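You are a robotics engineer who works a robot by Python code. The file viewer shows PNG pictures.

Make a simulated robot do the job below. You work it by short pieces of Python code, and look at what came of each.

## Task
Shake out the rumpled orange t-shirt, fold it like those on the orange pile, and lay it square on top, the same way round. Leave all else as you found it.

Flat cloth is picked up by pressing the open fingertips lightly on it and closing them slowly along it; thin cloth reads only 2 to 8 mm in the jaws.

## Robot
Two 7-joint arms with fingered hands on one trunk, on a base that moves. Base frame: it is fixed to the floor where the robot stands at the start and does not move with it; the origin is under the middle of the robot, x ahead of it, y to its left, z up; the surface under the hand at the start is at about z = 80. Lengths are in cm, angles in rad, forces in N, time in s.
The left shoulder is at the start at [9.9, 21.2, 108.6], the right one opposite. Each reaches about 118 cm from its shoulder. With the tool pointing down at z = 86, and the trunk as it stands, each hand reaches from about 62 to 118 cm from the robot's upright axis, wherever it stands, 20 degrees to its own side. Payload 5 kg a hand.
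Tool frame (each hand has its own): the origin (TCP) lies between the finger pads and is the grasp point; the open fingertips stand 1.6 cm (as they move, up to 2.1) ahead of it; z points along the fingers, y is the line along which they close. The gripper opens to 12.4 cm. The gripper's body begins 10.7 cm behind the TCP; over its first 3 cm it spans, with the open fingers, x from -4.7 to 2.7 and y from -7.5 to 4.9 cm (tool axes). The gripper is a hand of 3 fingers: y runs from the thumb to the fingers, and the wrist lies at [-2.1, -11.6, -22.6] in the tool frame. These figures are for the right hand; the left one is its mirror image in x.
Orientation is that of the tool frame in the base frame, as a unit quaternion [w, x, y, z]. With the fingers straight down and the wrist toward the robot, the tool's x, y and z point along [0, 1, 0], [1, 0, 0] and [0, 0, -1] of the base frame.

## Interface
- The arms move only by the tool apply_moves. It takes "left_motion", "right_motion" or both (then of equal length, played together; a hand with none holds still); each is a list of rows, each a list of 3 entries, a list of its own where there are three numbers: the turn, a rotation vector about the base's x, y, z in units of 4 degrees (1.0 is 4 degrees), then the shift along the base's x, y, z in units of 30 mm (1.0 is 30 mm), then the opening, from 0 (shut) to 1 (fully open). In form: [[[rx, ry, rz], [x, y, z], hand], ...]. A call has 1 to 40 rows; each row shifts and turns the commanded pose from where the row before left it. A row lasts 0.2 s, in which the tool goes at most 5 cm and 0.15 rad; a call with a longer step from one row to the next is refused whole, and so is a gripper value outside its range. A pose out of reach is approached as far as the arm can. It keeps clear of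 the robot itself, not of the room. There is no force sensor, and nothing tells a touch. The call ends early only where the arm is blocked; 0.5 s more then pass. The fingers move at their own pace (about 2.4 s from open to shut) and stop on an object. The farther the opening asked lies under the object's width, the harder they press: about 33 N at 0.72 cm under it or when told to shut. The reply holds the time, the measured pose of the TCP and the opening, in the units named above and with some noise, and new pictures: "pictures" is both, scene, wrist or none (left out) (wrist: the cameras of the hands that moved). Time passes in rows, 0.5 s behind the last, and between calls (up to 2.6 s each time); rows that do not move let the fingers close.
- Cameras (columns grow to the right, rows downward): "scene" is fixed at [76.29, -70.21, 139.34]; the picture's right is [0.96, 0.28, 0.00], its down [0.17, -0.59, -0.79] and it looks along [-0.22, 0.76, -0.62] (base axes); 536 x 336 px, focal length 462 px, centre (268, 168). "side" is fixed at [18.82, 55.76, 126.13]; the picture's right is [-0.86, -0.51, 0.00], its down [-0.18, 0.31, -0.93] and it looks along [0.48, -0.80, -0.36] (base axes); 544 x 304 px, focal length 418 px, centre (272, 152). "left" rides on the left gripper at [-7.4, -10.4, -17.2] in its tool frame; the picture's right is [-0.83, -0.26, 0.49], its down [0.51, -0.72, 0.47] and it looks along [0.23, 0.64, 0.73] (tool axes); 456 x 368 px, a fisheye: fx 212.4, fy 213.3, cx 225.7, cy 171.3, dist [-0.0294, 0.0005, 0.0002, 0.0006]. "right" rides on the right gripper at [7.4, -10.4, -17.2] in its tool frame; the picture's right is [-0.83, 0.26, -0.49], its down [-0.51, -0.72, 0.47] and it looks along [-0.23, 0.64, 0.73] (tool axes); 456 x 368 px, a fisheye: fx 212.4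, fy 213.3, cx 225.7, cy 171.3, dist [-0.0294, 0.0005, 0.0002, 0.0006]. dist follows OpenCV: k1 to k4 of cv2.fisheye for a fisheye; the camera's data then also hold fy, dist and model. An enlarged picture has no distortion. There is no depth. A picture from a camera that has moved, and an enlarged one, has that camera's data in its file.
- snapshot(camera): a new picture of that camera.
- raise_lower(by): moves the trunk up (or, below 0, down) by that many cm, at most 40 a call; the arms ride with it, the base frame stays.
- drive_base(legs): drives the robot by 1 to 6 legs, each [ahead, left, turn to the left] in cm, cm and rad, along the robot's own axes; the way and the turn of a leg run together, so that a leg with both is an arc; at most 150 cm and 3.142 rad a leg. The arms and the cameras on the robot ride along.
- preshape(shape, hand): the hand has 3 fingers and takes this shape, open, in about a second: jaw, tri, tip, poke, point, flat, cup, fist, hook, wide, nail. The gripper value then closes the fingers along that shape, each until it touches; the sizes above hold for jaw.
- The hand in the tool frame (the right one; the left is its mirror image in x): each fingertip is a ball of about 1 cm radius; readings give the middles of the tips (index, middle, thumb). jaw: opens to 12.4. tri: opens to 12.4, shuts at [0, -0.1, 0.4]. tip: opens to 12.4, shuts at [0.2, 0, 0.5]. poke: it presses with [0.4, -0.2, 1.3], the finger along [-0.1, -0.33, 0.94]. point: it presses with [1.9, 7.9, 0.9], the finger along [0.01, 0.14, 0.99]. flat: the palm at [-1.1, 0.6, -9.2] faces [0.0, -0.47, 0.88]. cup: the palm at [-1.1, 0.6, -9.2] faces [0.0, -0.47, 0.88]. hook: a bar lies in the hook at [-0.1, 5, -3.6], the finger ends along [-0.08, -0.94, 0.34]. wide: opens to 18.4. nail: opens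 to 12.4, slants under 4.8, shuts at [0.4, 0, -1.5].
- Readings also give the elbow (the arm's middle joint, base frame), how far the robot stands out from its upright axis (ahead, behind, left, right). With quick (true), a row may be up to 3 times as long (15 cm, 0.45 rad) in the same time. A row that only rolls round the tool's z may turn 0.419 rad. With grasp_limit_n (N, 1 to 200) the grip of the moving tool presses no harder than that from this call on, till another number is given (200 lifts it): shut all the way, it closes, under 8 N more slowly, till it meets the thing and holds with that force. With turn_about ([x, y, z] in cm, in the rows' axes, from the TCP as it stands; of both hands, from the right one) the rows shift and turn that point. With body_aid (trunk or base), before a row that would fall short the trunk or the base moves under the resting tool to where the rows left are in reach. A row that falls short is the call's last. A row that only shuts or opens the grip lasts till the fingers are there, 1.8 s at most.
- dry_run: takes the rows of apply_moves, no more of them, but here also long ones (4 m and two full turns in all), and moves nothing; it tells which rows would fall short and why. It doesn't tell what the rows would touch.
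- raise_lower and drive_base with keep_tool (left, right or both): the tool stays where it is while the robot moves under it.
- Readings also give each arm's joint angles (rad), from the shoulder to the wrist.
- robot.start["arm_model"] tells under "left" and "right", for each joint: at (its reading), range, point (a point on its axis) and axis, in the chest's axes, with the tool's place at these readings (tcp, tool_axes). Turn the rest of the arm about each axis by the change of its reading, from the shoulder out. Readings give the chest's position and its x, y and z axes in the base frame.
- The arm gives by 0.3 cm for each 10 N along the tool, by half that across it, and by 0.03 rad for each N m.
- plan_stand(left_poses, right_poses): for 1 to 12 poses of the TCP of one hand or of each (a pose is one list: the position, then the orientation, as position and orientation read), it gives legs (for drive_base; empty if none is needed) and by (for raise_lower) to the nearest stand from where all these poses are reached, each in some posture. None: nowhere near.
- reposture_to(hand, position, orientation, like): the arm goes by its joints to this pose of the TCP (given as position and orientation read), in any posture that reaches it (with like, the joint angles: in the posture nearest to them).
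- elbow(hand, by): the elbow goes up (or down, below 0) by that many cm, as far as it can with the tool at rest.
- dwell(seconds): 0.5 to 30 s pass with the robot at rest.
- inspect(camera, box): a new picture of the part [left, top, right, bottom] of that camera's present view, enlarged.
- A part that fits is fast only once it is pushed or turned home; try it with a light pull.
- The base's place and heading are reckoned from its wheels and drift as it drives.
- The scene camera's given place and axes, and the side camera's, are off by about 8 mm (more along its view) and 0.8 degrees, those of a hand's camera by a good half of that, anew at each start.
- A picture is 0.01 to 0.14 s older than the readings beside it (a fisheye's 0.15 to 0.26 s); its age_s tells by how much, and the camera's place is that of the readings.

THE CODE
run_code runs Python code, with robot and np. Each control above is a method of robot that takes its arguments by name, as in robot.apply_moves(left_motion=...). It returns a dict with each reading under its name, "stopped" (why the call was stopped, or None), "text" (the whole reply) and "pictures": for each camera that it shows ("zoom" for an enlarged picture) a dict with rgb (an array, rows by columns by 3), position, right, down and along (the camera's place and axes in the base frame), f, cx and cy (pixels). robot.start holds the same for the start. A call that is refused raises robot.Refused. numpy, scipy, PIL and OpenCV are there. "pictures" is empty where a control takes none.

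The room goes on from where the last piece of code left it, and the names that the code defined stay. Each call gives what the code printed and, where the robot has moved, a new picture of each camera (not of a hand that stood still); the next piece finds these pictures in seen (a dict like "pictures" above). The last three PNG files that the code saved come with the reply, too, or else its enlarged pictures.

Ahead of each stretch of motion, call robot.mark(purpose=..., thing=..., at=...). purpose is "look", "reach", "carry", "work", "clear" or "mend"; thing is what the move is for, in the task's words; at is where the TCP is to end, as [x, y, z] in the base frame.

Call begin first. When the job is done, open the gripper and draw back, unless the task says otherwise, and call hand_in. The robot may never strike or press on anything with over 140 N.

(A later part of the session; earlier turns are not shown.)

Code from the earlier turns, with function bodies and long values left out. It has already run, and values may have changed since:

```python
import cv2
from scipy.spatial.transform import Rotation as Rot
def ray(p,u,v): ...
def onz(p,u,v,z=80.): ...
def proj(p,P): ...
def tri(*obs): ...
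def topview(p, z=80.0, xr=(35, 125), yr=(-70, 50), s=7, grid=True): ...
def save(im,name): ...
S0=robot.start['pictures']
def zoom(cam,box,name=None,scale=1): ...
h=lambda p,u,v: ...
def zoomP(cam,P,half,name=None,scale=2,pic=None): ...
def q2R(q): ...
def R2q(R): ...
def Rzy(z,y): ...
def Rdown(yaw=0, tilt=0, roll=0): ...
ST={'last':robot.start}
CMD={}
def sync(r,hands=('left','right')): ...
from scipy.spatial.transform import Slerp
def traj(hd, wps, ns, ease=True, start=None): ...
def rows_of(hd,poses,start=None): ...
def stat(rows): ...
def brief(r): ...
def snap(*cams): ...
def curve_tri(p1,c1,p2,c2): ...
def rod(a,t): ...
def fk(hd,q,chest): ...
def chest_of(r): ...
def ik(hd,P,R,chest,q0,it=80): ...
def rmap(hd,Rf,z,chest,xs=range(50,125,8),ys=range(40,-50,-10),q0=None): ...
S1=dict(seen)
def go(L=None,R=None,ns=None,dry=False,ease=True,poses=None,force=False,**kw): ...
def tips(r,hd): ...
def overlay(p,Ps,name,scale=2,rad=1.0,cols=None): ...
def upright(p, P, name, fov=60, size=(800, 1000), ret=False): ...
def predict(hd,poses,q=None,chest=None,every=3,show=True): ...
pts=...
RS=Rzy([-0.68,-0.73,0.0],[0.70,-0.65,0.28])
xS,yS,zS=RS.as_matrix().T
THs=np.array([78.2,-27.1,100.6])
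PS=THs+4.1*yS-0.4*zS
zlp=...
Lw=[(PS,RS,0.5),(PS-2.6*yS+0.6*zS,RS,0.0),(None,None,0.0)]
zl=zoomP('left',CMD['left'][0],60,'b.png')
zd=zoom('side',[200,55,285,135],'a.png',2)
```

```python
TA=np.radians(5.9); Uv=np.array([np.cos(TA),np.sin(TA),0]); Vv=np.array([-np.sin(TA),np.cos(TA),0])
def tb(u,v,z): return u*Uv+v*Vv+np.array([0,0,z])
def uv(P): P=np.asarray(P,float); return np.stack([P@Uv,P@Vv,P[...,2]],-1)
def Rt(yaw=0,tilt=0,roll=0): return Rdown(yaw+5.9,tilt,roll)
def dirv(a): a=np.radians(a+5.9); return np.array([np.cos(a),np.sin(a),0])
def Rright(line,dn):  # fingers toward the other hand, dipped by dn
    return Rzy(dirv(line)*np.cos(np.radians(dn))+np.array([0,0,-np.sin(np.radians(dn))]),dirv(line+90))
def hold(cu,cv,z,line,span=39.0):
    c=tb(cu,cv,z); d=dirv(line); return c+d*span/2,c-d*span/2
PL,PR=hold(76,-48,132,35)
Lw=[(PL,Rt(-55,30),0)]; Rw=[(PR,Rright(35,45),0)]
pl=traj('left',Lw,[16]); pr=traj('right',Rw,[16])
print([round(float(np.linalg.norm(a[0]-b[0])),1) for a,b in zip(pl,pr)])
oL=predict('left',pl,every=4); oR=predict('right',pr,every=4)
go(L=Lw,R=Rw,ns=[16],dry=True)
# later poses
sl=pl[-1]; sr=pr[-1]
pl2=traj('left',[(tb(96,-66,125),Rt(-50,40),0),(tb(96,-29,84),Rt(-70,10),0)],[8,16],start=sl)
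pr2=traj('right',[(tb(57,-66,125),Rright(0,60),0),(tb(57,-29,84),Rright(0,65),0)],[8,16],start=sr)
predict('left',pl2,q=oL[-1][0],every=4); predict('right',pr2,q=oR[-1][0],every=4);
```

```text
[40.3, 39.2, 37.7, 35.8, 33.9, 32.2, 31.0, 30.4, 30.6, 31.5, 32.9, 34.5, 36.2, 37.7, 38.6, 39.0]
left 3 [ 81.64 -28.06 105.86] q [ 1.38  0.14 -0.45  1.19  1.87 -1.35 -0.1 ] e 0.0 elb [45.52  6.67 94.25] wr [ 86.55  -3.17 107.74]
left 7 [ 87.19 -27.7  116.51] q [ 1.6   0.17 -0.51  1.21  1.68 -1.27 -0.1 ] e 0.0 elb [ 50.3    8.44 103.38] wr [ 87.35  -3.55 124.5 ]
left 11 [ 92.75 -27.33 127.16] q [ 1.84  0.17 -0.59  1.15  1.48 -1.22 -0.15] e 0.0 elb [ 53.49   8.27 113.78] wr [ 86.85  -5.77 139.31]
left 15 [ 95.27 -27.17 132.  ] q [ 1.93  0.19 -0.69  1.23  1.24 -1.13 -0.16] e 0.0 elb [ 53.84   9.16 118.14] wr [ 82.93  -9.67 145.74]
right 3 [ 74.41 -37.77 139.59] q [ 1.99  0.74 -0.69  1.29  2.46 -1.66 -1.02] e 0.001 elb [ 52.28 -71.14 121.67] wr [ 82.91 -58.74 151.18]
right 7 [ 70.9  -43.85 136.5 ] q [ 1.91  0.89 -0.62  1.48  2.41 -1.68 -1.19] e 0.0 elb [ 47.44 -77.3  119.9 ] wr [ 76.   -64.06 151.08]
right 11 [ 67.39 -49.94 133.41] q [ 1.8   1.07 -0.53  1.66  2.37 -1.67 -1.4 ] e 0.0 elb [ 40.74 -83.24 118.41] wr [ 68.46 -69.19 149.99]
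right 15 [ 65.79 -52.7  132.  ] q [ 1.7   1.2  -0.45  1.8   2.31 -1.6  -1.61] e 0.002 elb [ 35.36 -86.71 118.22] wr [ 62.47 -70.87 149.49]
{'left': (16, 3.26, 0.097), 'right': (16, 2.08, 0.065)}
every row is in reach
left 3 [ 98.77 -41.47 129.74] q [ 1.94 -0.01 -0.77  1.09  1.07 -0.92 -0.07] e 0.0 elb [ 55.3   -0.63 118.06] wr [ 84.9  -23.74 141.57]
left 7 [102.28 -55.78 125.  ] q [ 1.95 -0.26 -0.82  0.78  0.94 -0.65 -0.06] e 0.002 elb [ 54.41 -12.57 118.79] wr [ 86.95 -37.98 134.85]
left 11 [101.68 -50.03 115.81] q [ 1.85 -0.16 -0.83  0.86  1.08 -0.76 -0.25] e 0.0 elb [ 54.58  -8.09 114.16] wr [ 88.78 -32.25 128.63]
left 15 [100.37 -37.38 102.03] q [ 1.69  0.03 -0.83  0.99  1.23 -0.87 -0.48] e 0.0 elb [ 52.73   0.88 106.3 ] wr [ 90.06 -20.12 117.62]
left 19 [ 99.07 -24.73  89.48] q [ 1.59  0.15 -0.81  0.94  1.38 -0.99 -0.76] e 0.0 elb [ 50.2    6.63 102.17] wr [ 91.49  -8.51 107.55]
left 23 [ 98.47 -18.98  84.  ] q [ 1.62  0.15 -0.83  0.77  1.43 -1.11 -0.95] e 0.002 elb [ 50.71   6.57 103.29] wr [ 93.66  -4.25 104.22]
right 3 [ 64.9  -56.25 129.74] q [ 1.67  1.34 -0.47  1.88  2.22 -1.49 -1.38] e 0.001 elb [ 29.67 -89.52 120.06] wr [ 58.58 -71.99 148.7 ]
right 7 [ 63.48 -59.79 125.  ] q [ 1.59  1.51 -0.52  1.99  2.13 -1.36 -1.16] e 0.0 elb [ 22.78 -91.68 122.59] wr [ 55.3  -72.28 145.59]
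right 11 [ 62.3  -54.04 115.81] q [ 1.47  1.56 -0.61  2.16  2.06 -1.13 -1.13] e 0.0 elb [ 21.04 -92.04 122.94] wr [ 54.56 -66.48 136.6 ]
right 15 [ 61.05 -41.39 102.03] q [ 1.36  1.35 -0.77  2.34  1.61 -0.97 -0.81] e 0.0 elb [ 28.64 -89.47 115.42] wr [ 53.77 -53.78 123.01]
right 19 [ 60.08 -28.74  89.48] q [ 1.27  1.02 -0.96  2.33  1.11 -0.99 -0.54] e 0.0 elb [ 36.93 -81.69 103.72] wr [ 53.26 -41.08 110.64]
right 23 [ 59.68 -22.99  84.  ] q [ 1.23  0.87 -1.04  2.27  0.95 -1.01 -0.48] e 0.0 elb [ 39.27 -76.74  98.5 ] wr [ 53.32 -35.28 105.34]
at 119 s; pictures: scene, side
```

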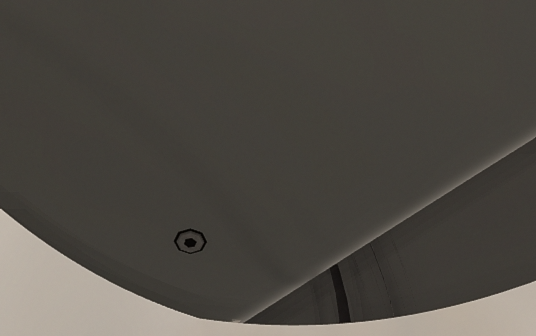

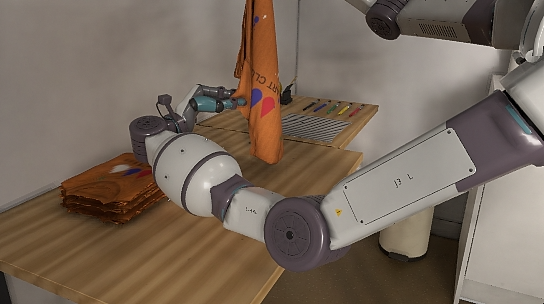

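```python
robot.mark(purpose='work',thing='spread the orange t-shirt between the hands',at=list(PL))
r=go(L=Lw,R=Rw,ns=[16])
```

```text
{'left': (16, 3.26, 0.097), 'right': (16, 2.08, 0.065)}
t 122.9 stopped None
  left [ 95.04 -27.1  132.1 ] z [ 0.33 -0.38 -0.86] y [ 0.56 -0.66  0.5 ] gap 0.0 q [ 1.93  0.2  -0.7   1.24  1.25 -1.13 -0.16] elb [ 53.62   9.34 118.06]
  right [ 65.71 -52.75 131.84] z [ 0.54  0.46 -0.71] y [-0.65  0.76 -0.  ] gap 0.0 q [ 1.68  1.2  -0.43  1.8   2.3  -1.6  -1.61] elb [ 35.31 -86.8  117.64]
at 123 s; pictures: scene, right, left, side
```

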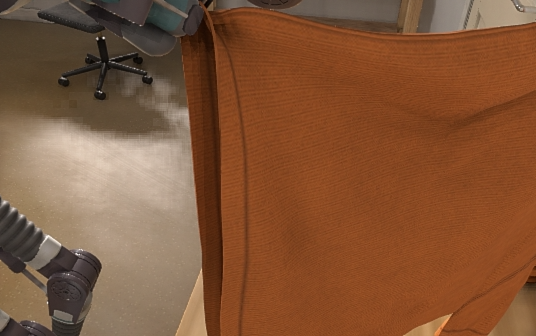

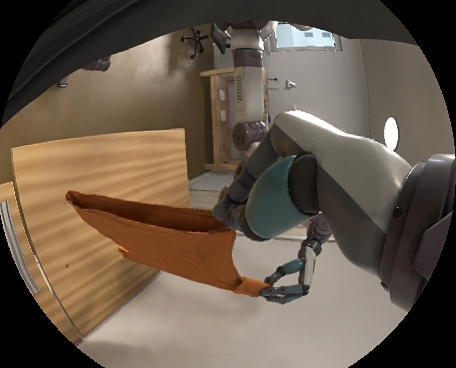

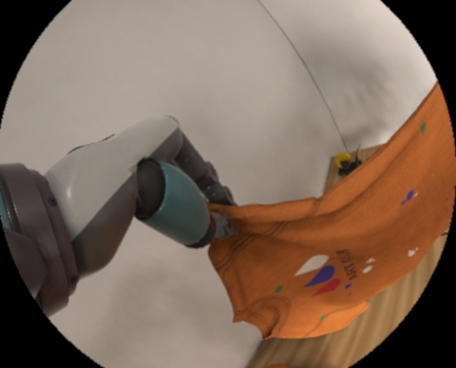

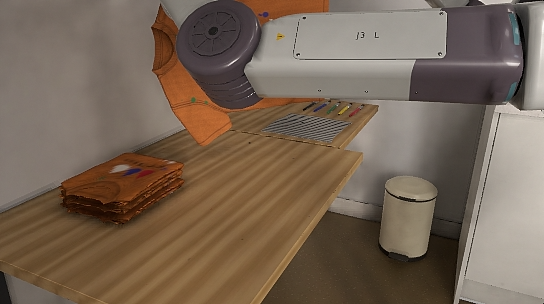

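```python
S6=snap()
zr=zoom('right',[55,160,300,330],'a.png',2)
zl=zoom('left',[195,170,420,350],'b.png',2)
zd=zoom('side',[130,0,340,160],'c.png',2)
```

```text
at 125 s; pictures: a.png, b.png, c.png
```

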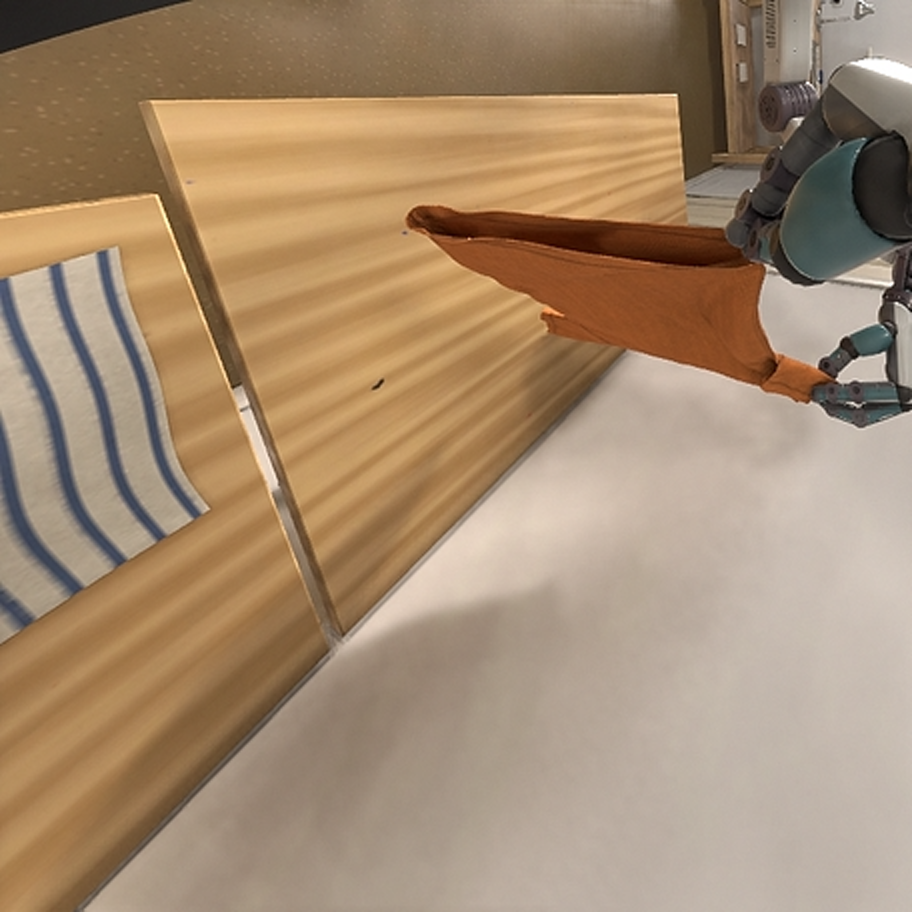

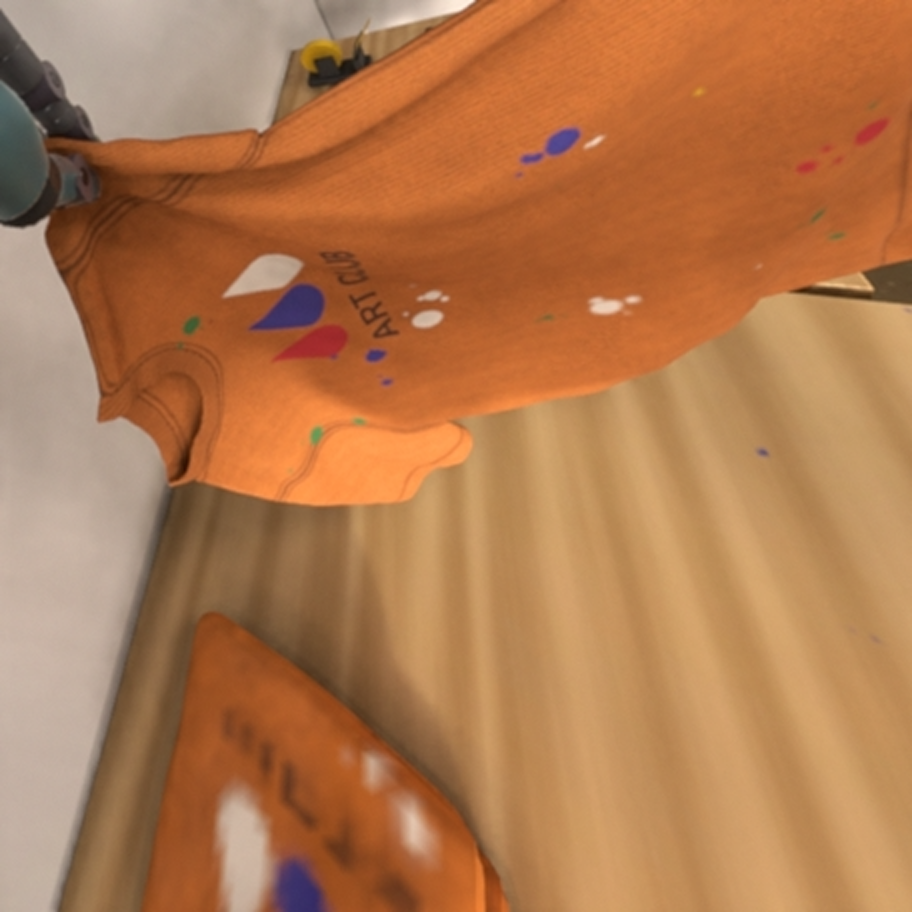

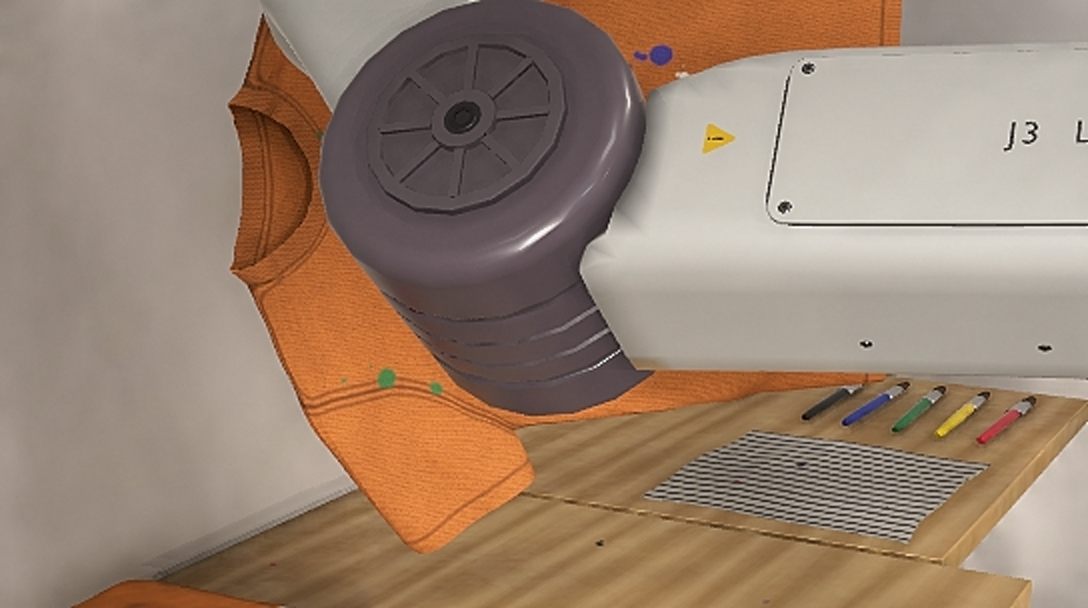

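```python
pl_,pr_=np.array(ST['last']['left_position']),np.array(ST['last']['right_position'])
e1=pl_-pr_; e1[2]=0; e1/=np.linalg.norm(e1); nn=np.array([-e1[1],e1[0],0])
def loc(P): return np.array([(P-pr_)@e1,(P-pr_)@nn,P[2]-pr_[2]])
def onpl(p,u,v):
    o,d=ray(p,u,v); return o+d*((pr_-o)@nn)/(d@nn)
pts={
'collar up':[h(zl,99,420),h(zd,229,104)],
'collar low':[h(zl,170,485),h(zd,231,269)],
'sh low':[h(zl,282,501),h(zd,305,410)],
'cuff outer':[h(zl,408,501),h(zd,422,553)],
'cuff inner':[h(zl,472,450),h(zd,535,478)],
'armpit':[h(zl,448,421),h(zd,517,428)],
'blue':[h(zl,562,141),h(zd,660,55)],
}
for k,v in pts.items():
    X,e=tri(*v); print(k,loc(X),e,loc(onpl(*v[1])))
print('N',loc(onpl(*h(zd,895,380))),loc(onpl(*h(zr,412,215))), loc(tri(h(zd,898,378),h(zr,412,215))[0]))
print('top',[loc(onpl(S6['scene'],u,v)) for u,v in [(240,9),(320,18),(400,30),(460,31),(530,22)]])
print('L',loc(pl_))
```

```text
collar up [ 46.23   4.21 -13.59] [0.2, 0.2] [ 46.44  -0.   -14.01]
collar low [ 47.19   3.38 -24.19] [0.16, 0.16] [ 47.38   0.   -24.83]
sh low [ 42.92   1.83 -34.52] [0.26, 0.26] [ 43.29   0.   -34.93]
cuff outer [ 35.22  -0.35 -46.4 ] [0.52, 0.52] [ 35.74   0.   -46.24]
cuff inner [ 27.57  -0.33 -41.  ] [0.44, 0.44] [ 27.15   0.   -40.88]
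armpit [ 28.38  -0.88 -37.24] [0.1, 0.1] [ 28.34   0.   -36.99]
blue [ 18.05   1.22 -11.25] [0.28, 0.28] [ 17.6   -0.   -11.18]
N [ -0.24   0.   -34.66] [  3.13   0.   -38.76] [  0.21  -0.73 -34.33]
top [array([4.35, 0.  , 0.03]), array([ 8.74,  0.  , -1.07]), array([14.13, -0.  , -2.6 ]), array([18.87,  0.  , -3.44]), array([25.09,  0.  , -3.86])]
L [38.96  0.    0.26]
at 125 s; pictures: none, as the robot has not moved
```

```python
PL0,PR0=CMD['left'][0].copy(),CMD['right'][0].copy()
dl=np.array([0,0,2.0])+0.35*e1; dr=-0.35*e1
offs=[(0,4),(0,9),(0,13),(0,13),(-2,3),(-2,3),(0,13),(0,13),(-2,3),(-2,3),(0,13),(0,13),(-2,3),(-2,3),(0,7),(0,7)]
ps={'left':[],'right':[]}
for i,(a,z) in enumerate(offs):
    k=min(1,(i+1)/3); o=a*nn+np.array([0,0,z])
    ps['left'].append([PL0+o+k*dl,CMD['left'][1],0.0]); ps['right'].append([PR0+o+k*dr,CMD['right'][1],0.0])
if go(poses=ps,dry=True):
    robot.mark(purpose='work',thing='shake out the orange t-shirt',at=list(ps['left'][-1][0]))
    r=go(poses=ps,quick=True)
```

```text
{'left': (16, 10.2, 0.0), 'right': (16, 10.2, 0.0)}
every row is in reach
{'left': (16, 10.2, 0.0), 'right': (16, 10.2, 0.0)}
t 129.8 stopped None
  left [ 95.59 -26.84 140.89] z [ 0.33 -0.38 -0.86] y [ 0.56 -0.65  0.5 ] gap 0.0 q [ 2.08  0.15 -0.67  1.09  1.29 -1.19 -0.19] elb [ 54.18   7.27 125.25]
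  right [ 65.55 -53.06 138.91] z [ 0.53  0.46 -0.71] y [-0.65  0.76  0.  ] gap 0.0 q [ 1.86  1.1  -0.44  1.7   2.28 -1.72 -1.5 ] elb [ 39.63 -83.94 120.43]
at 130 s; pictures: scene, right, left, side
```

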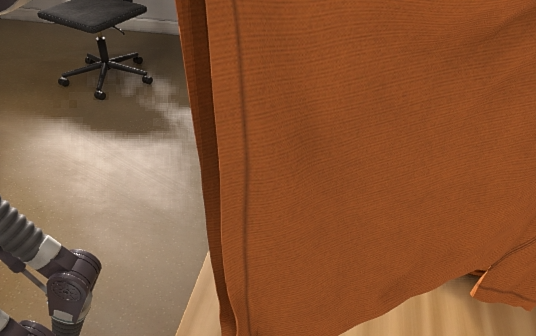

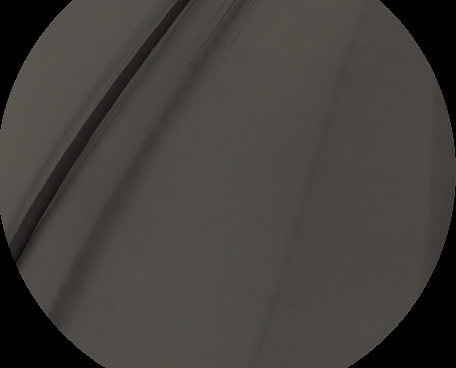

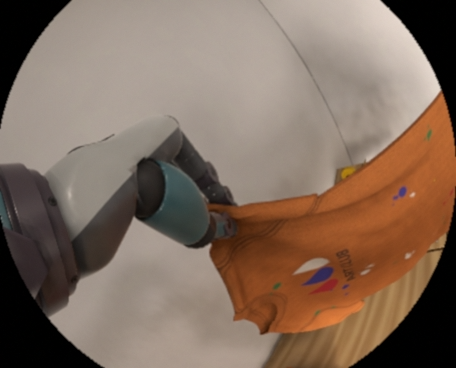

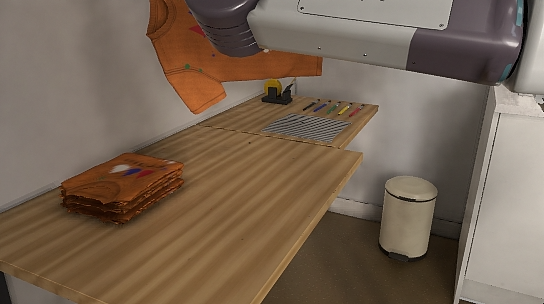

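```python
print('2nd table corner',tri((S1['right'],192,320),h(zr,158,195),(S0['side'],344,149)))
print('table corner',uv(onz(*h(zr,148,101),79.8)),uv(onz(*h(zr,343,637),79.8)), uv(onz(*h(zr,677,95),79.8)))
def smooth(hd,P,R,n,start=None,g=None):
    c=start or CMD[hd]; s=np.arange(1,n+1)/n; s=10*s**3-15*s**4+6*s**5
    Rs=Slerp([0,1],Rot.concatenate([c[1],R]))(np.clip(s,0,1)); g=c[2] if g is None else g
    return [[c[0]+(np.array(P)-c[0])*s[i],Rs[i],c[2]+(g-c[2])*s[i]] for i in range(n)]
uR,uL=56.0,95.8
pl=smooth('left',tb(uL,-69,131),Rt(-50,40),18); pr=smooth('right',tb(uR,-69,129),Rright(0,62),18)
print([round(float(np.linalg.norm(a[0]-b[0])),1) for a,b in zip(pl,pr)])
oL=predict('left',pl,every=9); oR=predict('right',pr,every=6)
pl2=traj('left',[(tb(uL,-70.5,125),Rt(-50,38),0),(tb(uL,-29,85),Rt(-65,12),0)],[3,18],start=pl[-1])
pr2=traj('right',[(tb(uR,-70.5,123),Rright(0,62),0),(tb(uR,-29,83),Rright(0,65),0)],[3,18],start=pr[-1])
go(poses={'left':pl+pl2,'right':pr+pr2},dry=True)
```

```text
2nd table corner (array([ 64.29, -62.6 ,  79.77]), [0.8, 0.83, 1.12])
table corner [ 49.94 -67.06  79.8 ] [113.59 -67.33  79.8 ] [50.6  18.03 79.8 ]
[39.7, 39.7, 39.5, 39.2, 38.9, 38.6, 38.2, 38.0, 38.0, 38.1, 38.3, 38.6, 39.0, 39.3, 39.6, 39.8, 39.8, 39.9]
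left 8 [ 98.96 -42.86 136.  ] q [ 2.05 -0.06 -0.76  0.97  1.11 -0.94 -0.09] e 0.0 elb [ 55.49  -2.92 123.47] wr [ 85.08 -25.13 147.84]
left 17 [102.39 -58.79 131.  ] q [ 2.09 -0.35 -0.79  0.58  1.03 -0.64 -0.13] e 0.002 elb [ 53.29 -16.85 125.33] wr [ 87.07 -40.95 140.85]
right 5 [ 64.96 -55.02 136.9 ] q [ 1.82  1.18 -0.44  1.75  2.26 -1.68 -1.42] e 0.001 elb [ 36.62 -86.13 120.31] wr [ 60.39 -72.26 155.03]
right 11 [ 63.37 -60.79 131.1 ] q [ 1.71  1.39 -0.47  1.86  2.18 -1.56 -1.22] e 0.001 elb [ 27.59 -90.32 121.45] wr [ 56.37 -74.63 151.26]
right 17 [ 62.8  -62.88 129.  ] q [ 1.67  1.47 -0.49  1.89  2.15 -1.52 -1.14] e 0.001 elb [ 24.56 -91.25 122.33] wr [ 55.34 -75.28 149.92]
{'left': (39, 4.48, 0.029), 'right': (39, 4.48, 0.07)}
every row is in reach
at 132 s; pictures: scene, side
```

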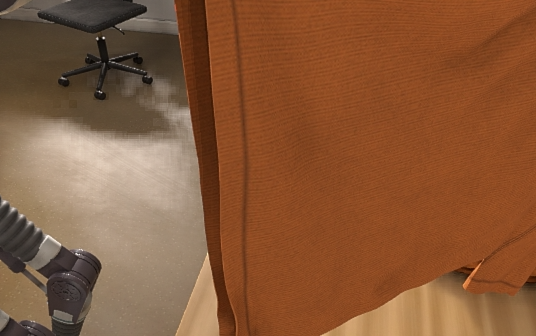

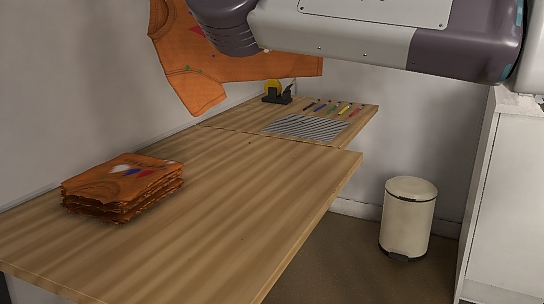

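```python
print('pile',uv(onz(*h(zl,208,612),85)),uv(onz(*h(zl,480,845),85)),'mat',uv(onz(*h(zr,118,249),80)),uv(onz(*h(zr,210,510),80)))
pl=smooth('left',tb(uL,-69.5,130),Rt(-50,40),20); pr=smooth('right',tb(uR,-69.5,128),Rright(0,62),20)
robot.mark(purpose='carry',thing='orange t-shirt, to lay it face down on the table',at=list(pl[-1][0]))
r=go(poses={'left':pl,'right':pr})
```

```text
pile [103.72 -24.55  85.  ] [ 85.57 -24.69  85.  ] mat [ 61.9  -70.73  80.  ] [ 88.18 -71.53  80.  ]
{'left': (20, 3.25, 0.018), 'right': (20, 1.43, 0.063)}
t 136.9 stopped None
  left [102.4  -59.16 130.15] z [ 0.46 -0.45 -0.77] y [ 0.55 -0.54  0.64] gap 0.0 q [ 2.24 -0.27 -1.38  0.58  1.56 -0.45 -0.02] elb [ 53.29 -14.24 130.56]
  right [ 62.9  -63.31 127.81] z [ 0.47  0.05 -0.88] y [-0.11  0.99  0.  ] gap 0.0 q [ 1.66  1.51 -0.53  1.9   2.17 -1.48 -1.18] elb [ 23.06 -91.67 122.82]
at 137 s; pictures: scene, right, left, side
```

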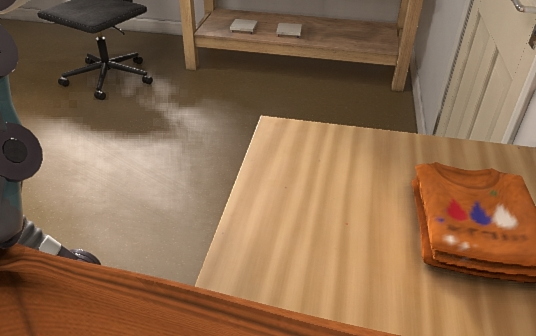

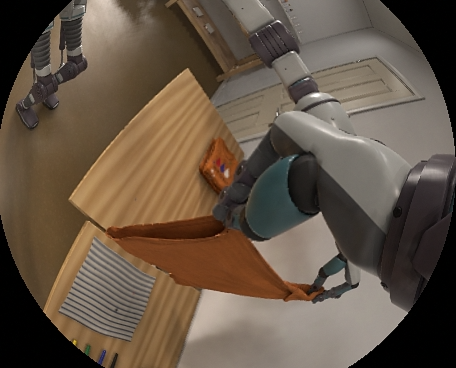

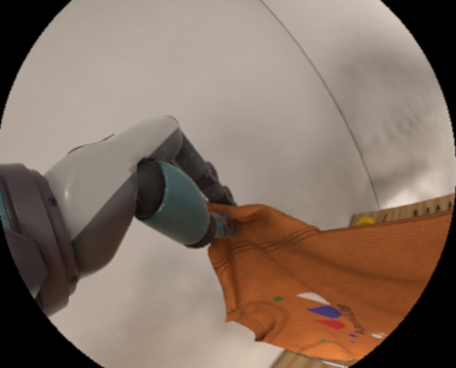

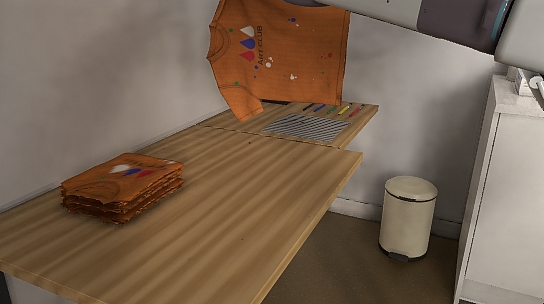

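```python
zd=zoom('side',[195,0,365,135],'a.png',2)
zr=zoom('right',[95,205,335,320],'b.png',2)
```

```text
at 137 s; pictures: a.png, b.png
```

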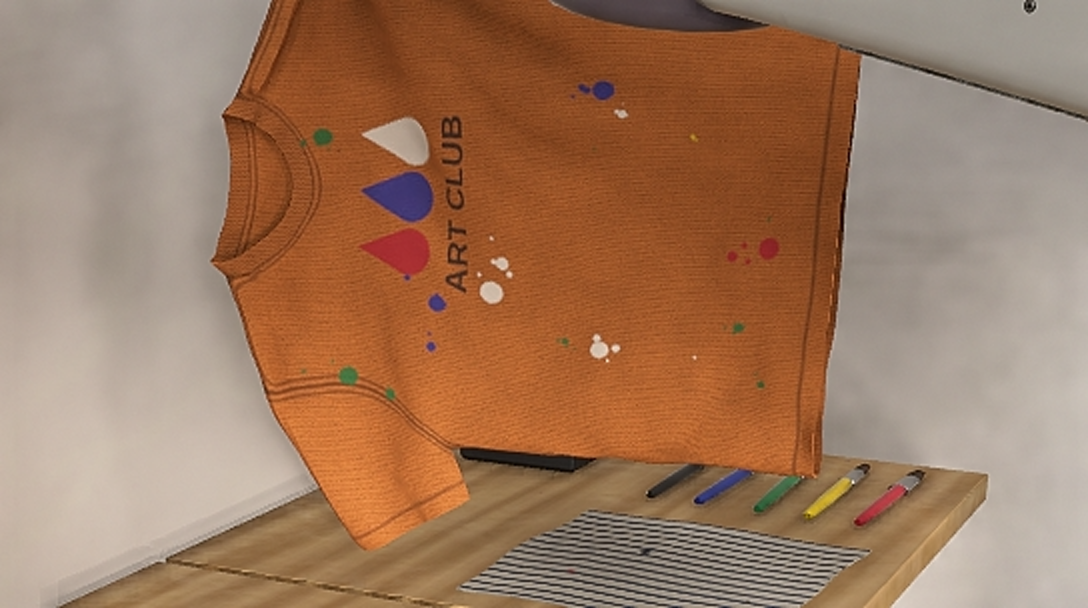

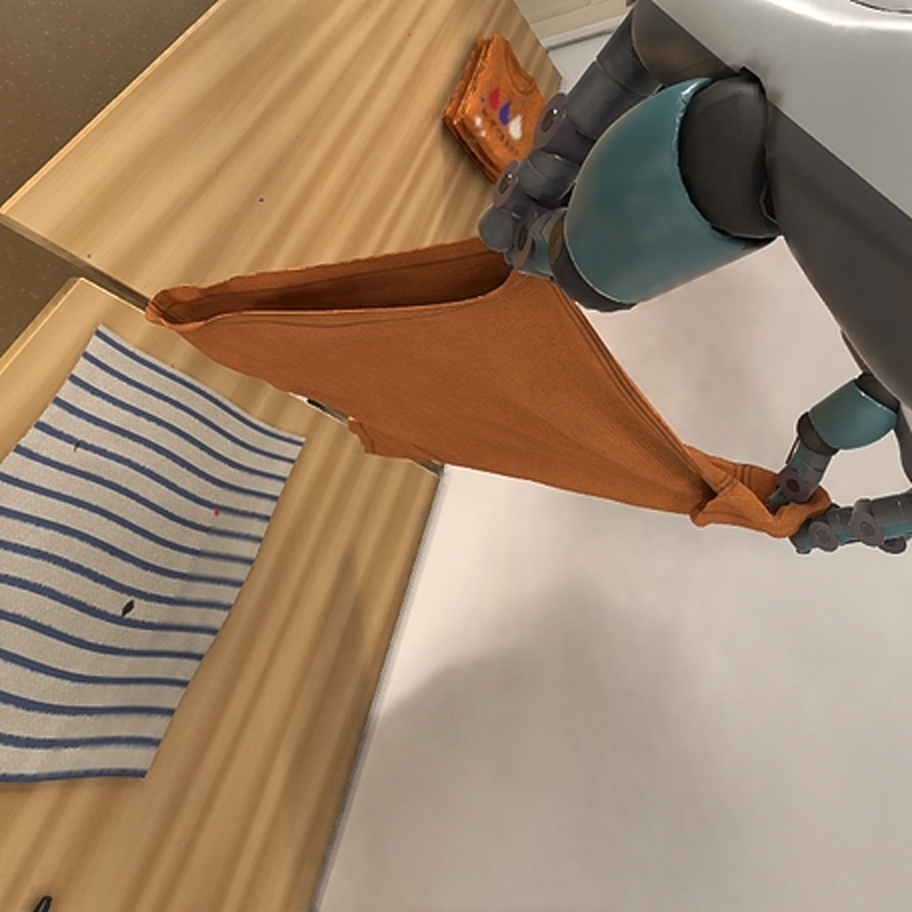

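```python
def onv(p,u,v,vv):
    o,d=ray(p,u,v); return uv(o+d*(vv-o@Vv)/(d@Vv))
for k,(u,v) in {'tip':(368,549),'cuffin':(469,497),'armpit':(460,448),'N':(818,476),'colU':(223,114),'colL':(211,262),'shL':(270,400),'hemup':(860,57),'blue tip':(362,190)}.items(): print(k,onv(*h(zd,u,v),-69.5))
print(uv(tri(h(zd,368,549),h(zr,368,452))[0]),uv(tri(h(zd,818,476),h(zr,150,312))[0]))
```

```text
tip [ 94.09 -69.5   83.45]
cuffin [ 85.26 -69.5   88.66]
armpit [ 85.98 -69.5   92.35]
N [ 58.49 -69.5   93.25]
colU [105.41 -69.5  115.69]
colL [107.21 -69.5  104.74]
shL [102.46 -69.5   94.45]
hemup [ 57.42 -69.5  120.61]
blue tip [ 93.76 -69.5  110.74]
[ 94.99 -70.69  83.22] [ 59.33 -70.94  93.03]
at 137 s; pictures: none, as the robot has not moved
```

```python
Lw=[(tb(uL,-70.0,127.3),Rt(-50,38),0),(tb(uL,-48,107),Rt(-58,25),0),(tb(uL-0.3,-28.6,87.3),Rt(-65,12),0)]
Rw=[(tb(uR,-70.0,125.3),Rright(0,62),0),(tb(uR+0.2,-48,105),Rright(0,64),0),(tb(uR+0.5,-25.6,83.0),Rright(0,66),0)]
if go(L=Lw,R=Rw,ns=[3,11,12],dry=True):
    robot.mark(purpose='work',thing='lay the orange t-shirt flat, face down',at=list(Lw[-1][0]))
    r=go(L=Lw,R=Rw,ns=[3,11,12])
```

```text
{'left': (26, 3.37, 0.024), 'right': (26, 3.48, 0.003)}
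every row is in reach
{'left': (26, 3.37, 0.024), 'right': (26, 3.48, 0.003)}
t 143.2 stopped None
  left [ 97.7  -18.45  87.33] z [ 0.11 -0.18 -0.98] y [ 0.5  -0.84  0.21] gap 0.0 q [ 1.81  0.33 -1.38  0.96  1.87 -0.81 -0.78] elb [ 51.07  14.24 110.8 ]
  right [ 58.8  -19.52  82.93] z [ 0.41  0.05 -0.91] y [-0.1   0.99  0.  ] gap 0.0 q [ 1.25  0.8  -1.09  2.25  0.89 -1.03 -0.42] elb [ 40.98 -74.36  96.8 ]
at 143 s; pictures: scene, right, left, side
```

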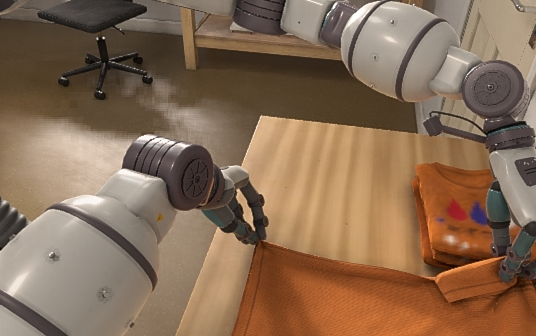

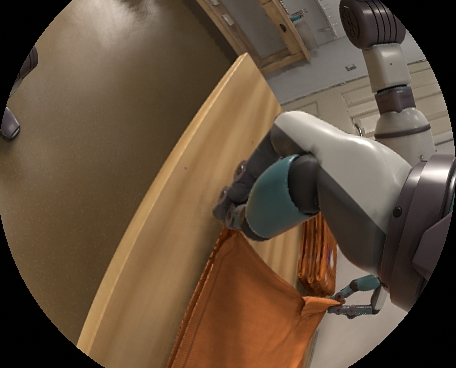

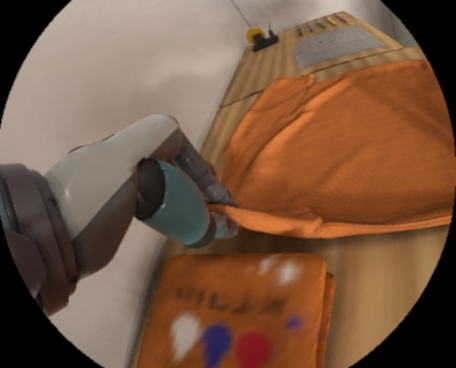

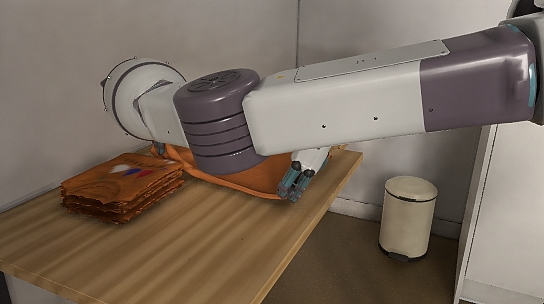

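```python
def tview(p,z=80.3,ur=(45,115),vr=(-80,-10),s=12,name=None,marks=(),step=5):
    us=np.arange(ur[1],ur[0],-1/s); vs=np.arange(vr[1],vr[0],-1/s)
    U,V=np.meshgrid(us,vs,indexing='ij')
    P=U[...,None]*Uv+V[...,None]*Vv+np.array([0,0,z])
    q=proj(p,P).astype(np.float32)
    im=cv2.remap(np.ascontiguousarray(p['rgb']),q[...,0],q[...,1],cv2.INTER_CUBIC)
    ov=im.copy()
    U5=range(int(np.ceil(ur[0]/step)*step),int(ur[1])+1,step); V5=range(int(np.ceil(vr[0]/step)*step),int(vr[1])+1,step)
    for x in U5: rr=int((ur[1]-x)*s); cv2.line(ov,(0,rr),(im.shape[1],rr),(0,255,255),1)
    for y in V5: c=int((vr[1]-y)*s); cv2.line(ov,(c,0),(c,im.shape[0]),(0,255,255),1)
    im=cv2.addWeighted(im,0.8,ov,0.2,0)
    for x in U5: rr=int((ur[1]-x)*s); cv2.putText(im,str(x),(2,rr-2),0,0.4,(255,255,0),1)
    for y in V5: c=int((vr[1]-y)*s); cv2.putText(im,str(y),(c+2,12),0,0.4,(255,255,0),1)
    for m in marks: cv2.circle(im,(int((vr[1]-m[1])*s),int((ur[1]-m[0])*s)),4,(0,0,255),1)
    if name: save(im,name)
    return im
S7=snap()
tview(S7['left'],name='a.png')
zl=zoom('left',[205,45,400,245],'b.png',2)
zs=zoom('scene',[225,200,536,336],'c.png',2)
```

```text
at 143 s; pictures: a.png, b.png, c.png
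```

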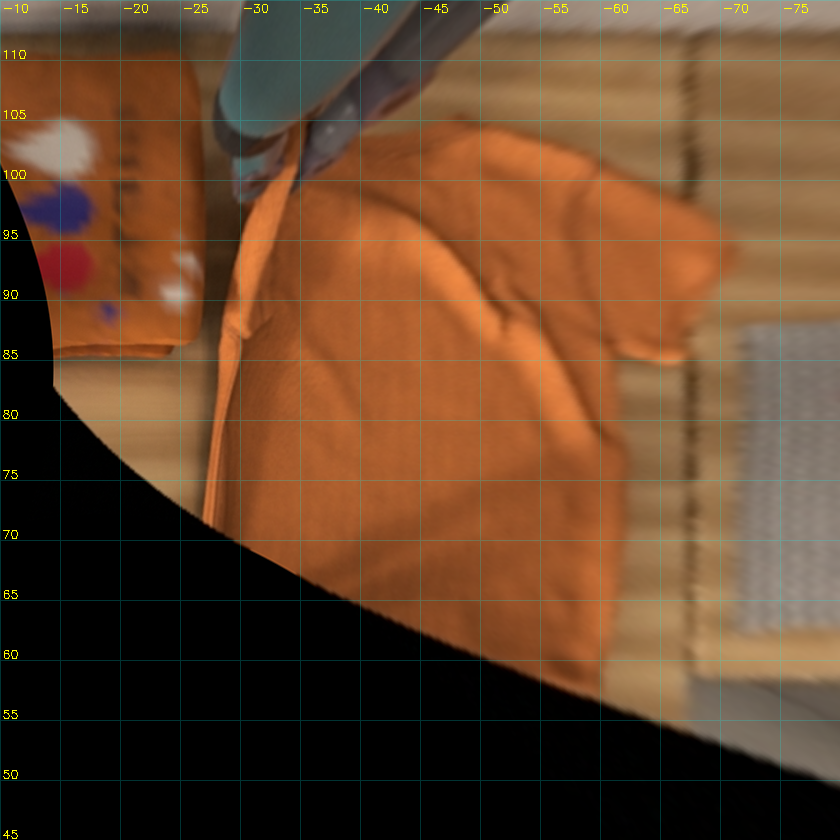

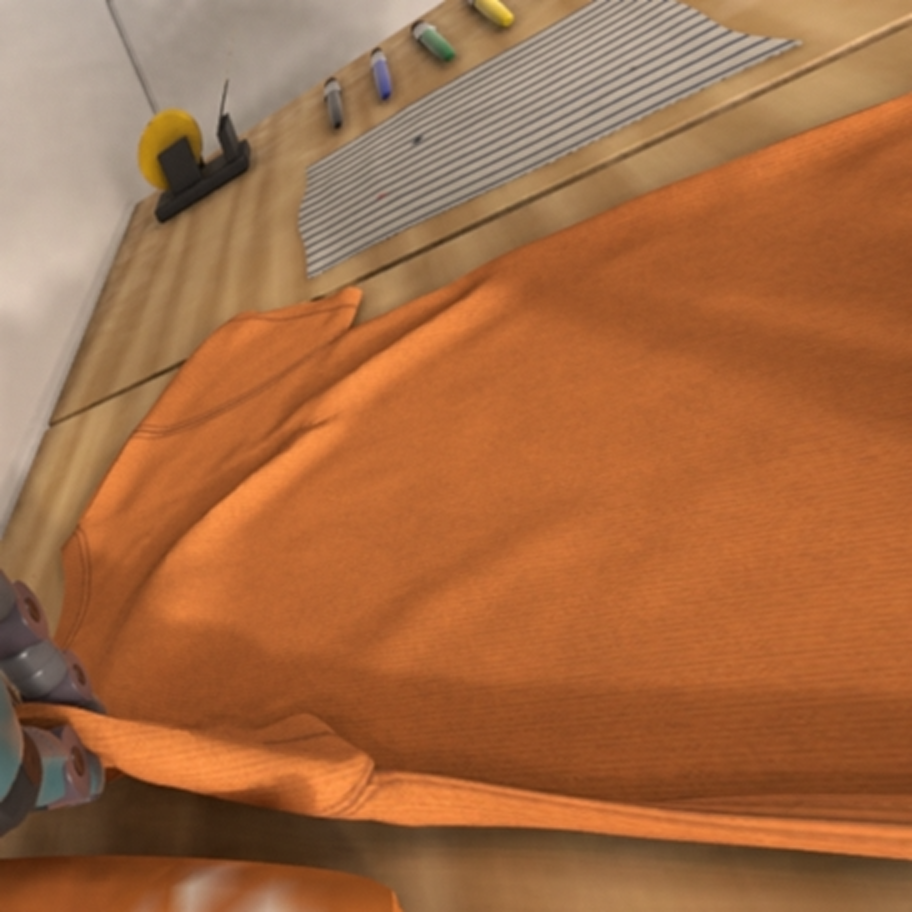

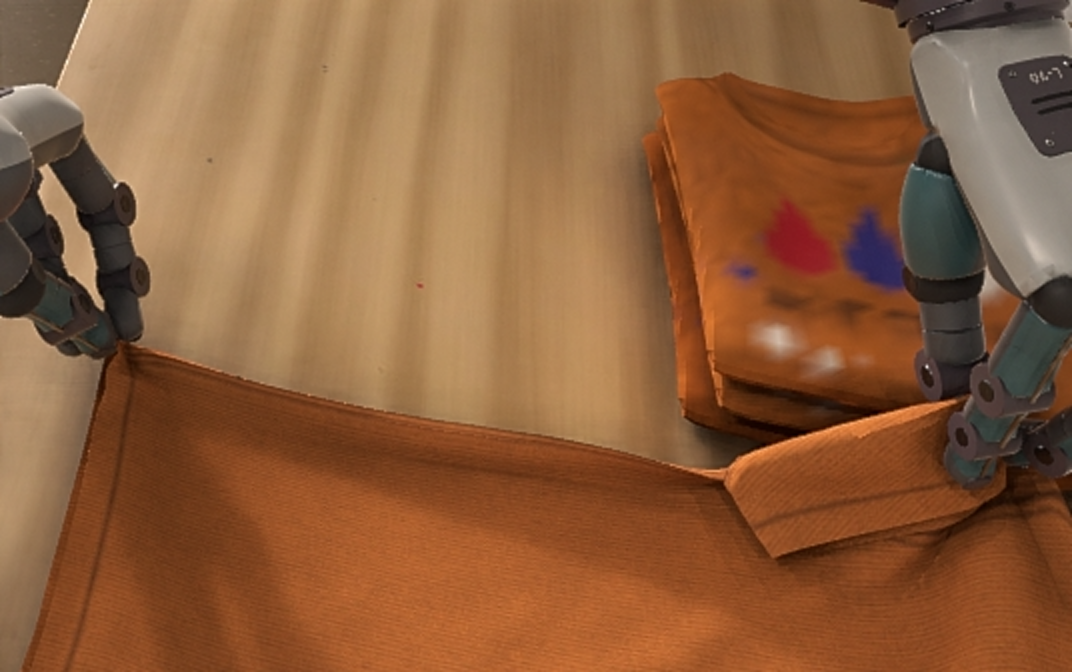

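```python
uL2,uR2=95.7,56.2
Lw=[(tb(uL2,-31.5,88.5),Rt(-65,12),0),(tb(uL2,-38,88.5),Rt(-68,15),0),(tb(uL2,-45.5,85.0),Rt(-70,20),0),(tb(uL2,-42.6,82.9),Rt(-70,20),0)]
Rw=[(tb(uR2,-29.5,86.2),Rright(0,63),0),(tb(uR2,-35.5,86.8),Rright(0,60),0),(tb(uR2,-42.5,84.2),Rright(0,55),0),(tb(uR2,-40.8,82.5),Rright(0,55),0)]
if go(L=Lw,R=Rw,ns=[3,4,5,4],dry=True):
    robot.mark(purpose='work',thing='fold the left side of the t-shirt over its back',at=list(Lw[-1][0]))
    r=go(L=Lw,R=Rw,ns=[3,4,5,4])
    S8=snap(); tview(S8['left'],name='a.png',z=80.8); tview(S8['right'],name='b.png',z=80.8)
    zs=zoom('scene',[200,200,536,336],'c.png',2)
```

```text
{'left': (16, 2.1, 0.019), 'right': (16, 2.16, 0.017)}
every row is in reach
{'left': (16, 2.1, 0.019), 'right': (16, 2.16, 0.017)}
t 147.0 stopped None
  left [ 99.34 -32.63  82.99] z [ 0.16 -0.31 -0.94] y [ 0.41 -0.84  0.35] gap 0.0 q [ 1.71  0.07 -1.25  0.68  1.95 -0.76 -1.06] elb [ 52.64   1.96 106.41]
  right [ 60.01 -34.64  82.39] z [ 0.58  0.06 -0.82] y [-0.1  1.   0. ] gap 0.0 q [ 1.08  1.19 -1.01  2.33  0.9  -0.67 -0.63] elb [ 29.86 -86.64 105.61]
at 147 s; pictures: scene, right, left, side, a.png, b.png, c.png
```

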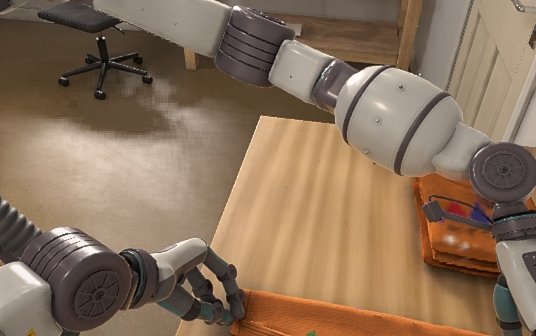

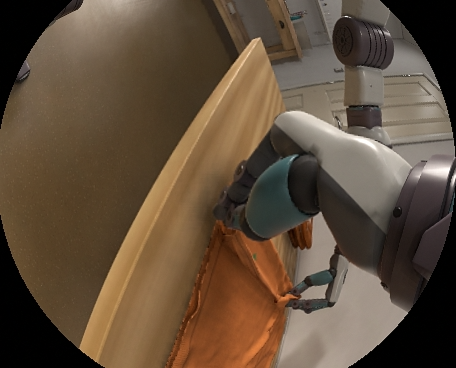

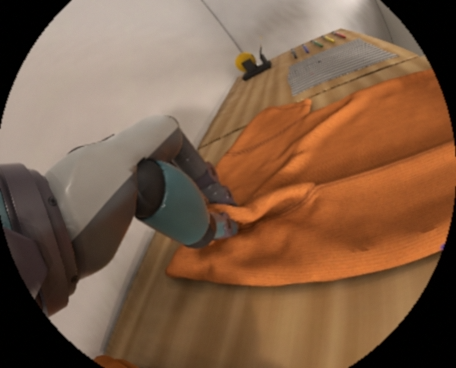

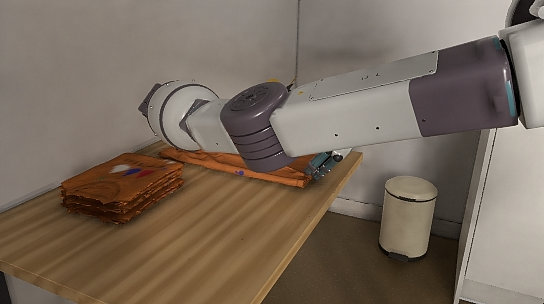

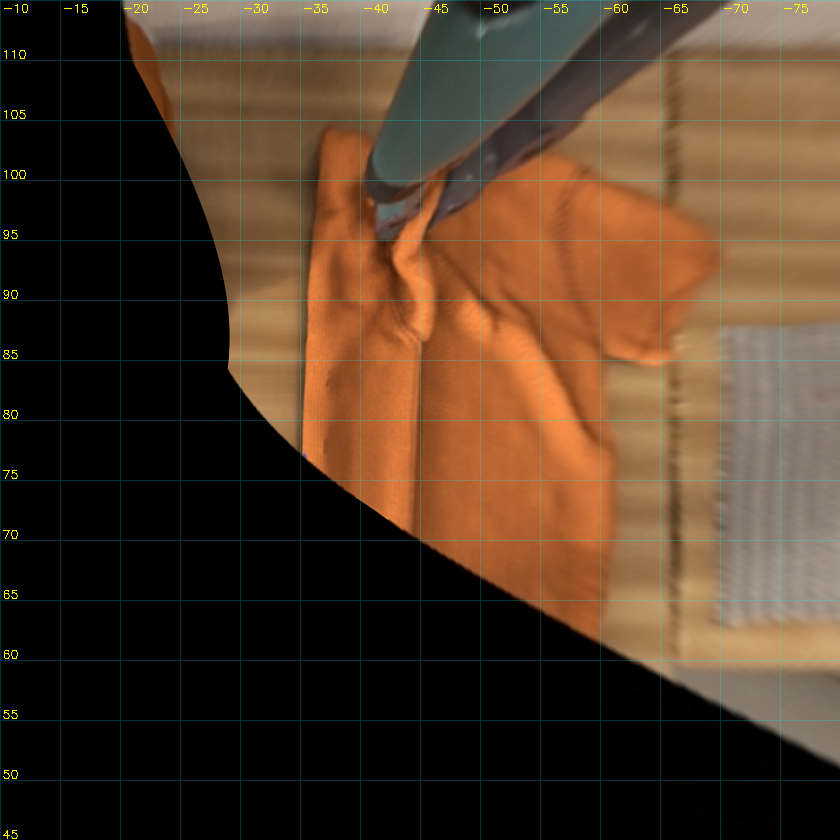

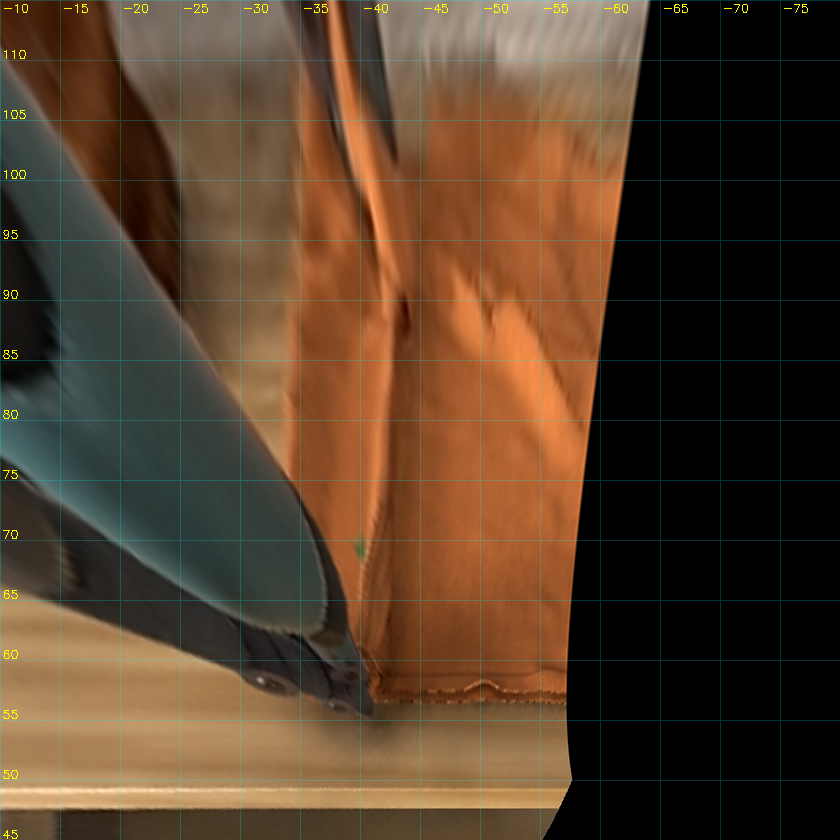

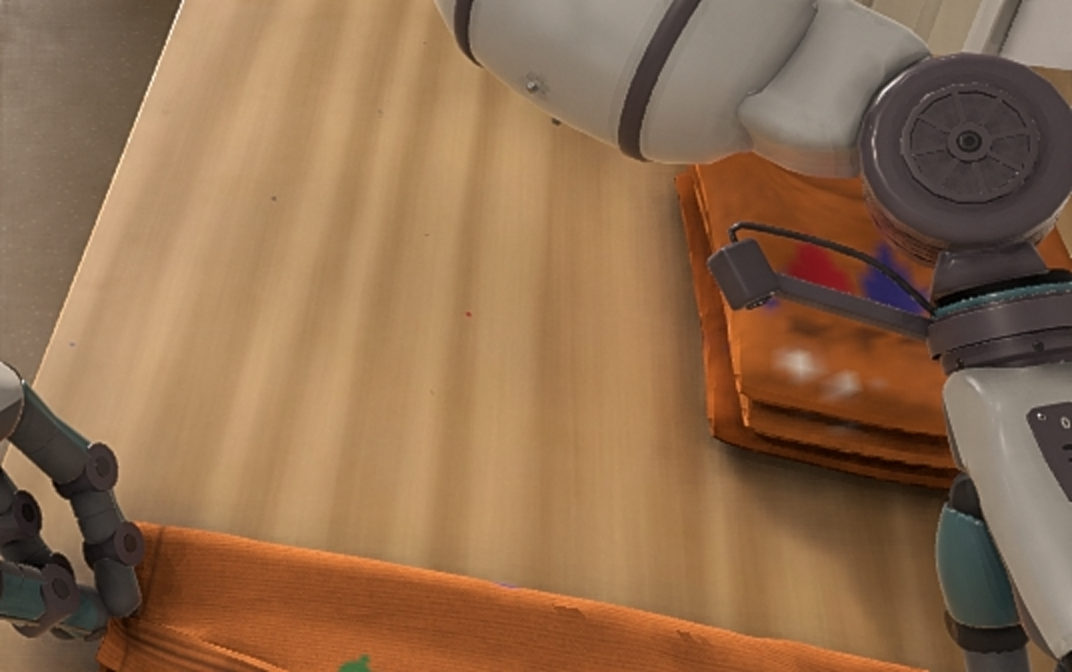

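```python
print(uv(S8['left']['position']),uv(S8['right']['position']))
for u,v in [(140,522),(300,547),(510,585),(700,628),(880,668)]: print('scene',uv(onz(*h(zs,u,v),81.3)))
for u,v in [(167,272),(210,281),(280,286),(350,280),(420,262)]: print('left',uv(onz(S8['left'],u,v,80.6)))
zl=zoom('left',[155,130,345,300],'a.png',2)
zr=zoom('right',[190,215,340,345],'b.png',2)
zd=zoom('side',[150,120,350,210],'c.png',2)
```

```text
[ 83.25 -30.24  95.53] [ 40.19 -51.14  92.1 ]
scene [ 57.1  -35.01  81.3 ]
scene [ 64.83 -35.05  81.3 ]
scene [ 74.61 -35.38  81.3 ]
scene [ 83.04 -36.12  81.3 ]
scene [ 90.63 -36.75  81.3 ]
left [104.21 -37.24  80.6 ]
left [ 97.06 -36.3   80.6 ]
left [ 89.8  -35.58  80.6 ]
left [ 84.37 -35.22  80.6 ]
left [ 79.05 -34.98  80.6 ]
at 147 s; pictures: a.png, b.png, c.png
```

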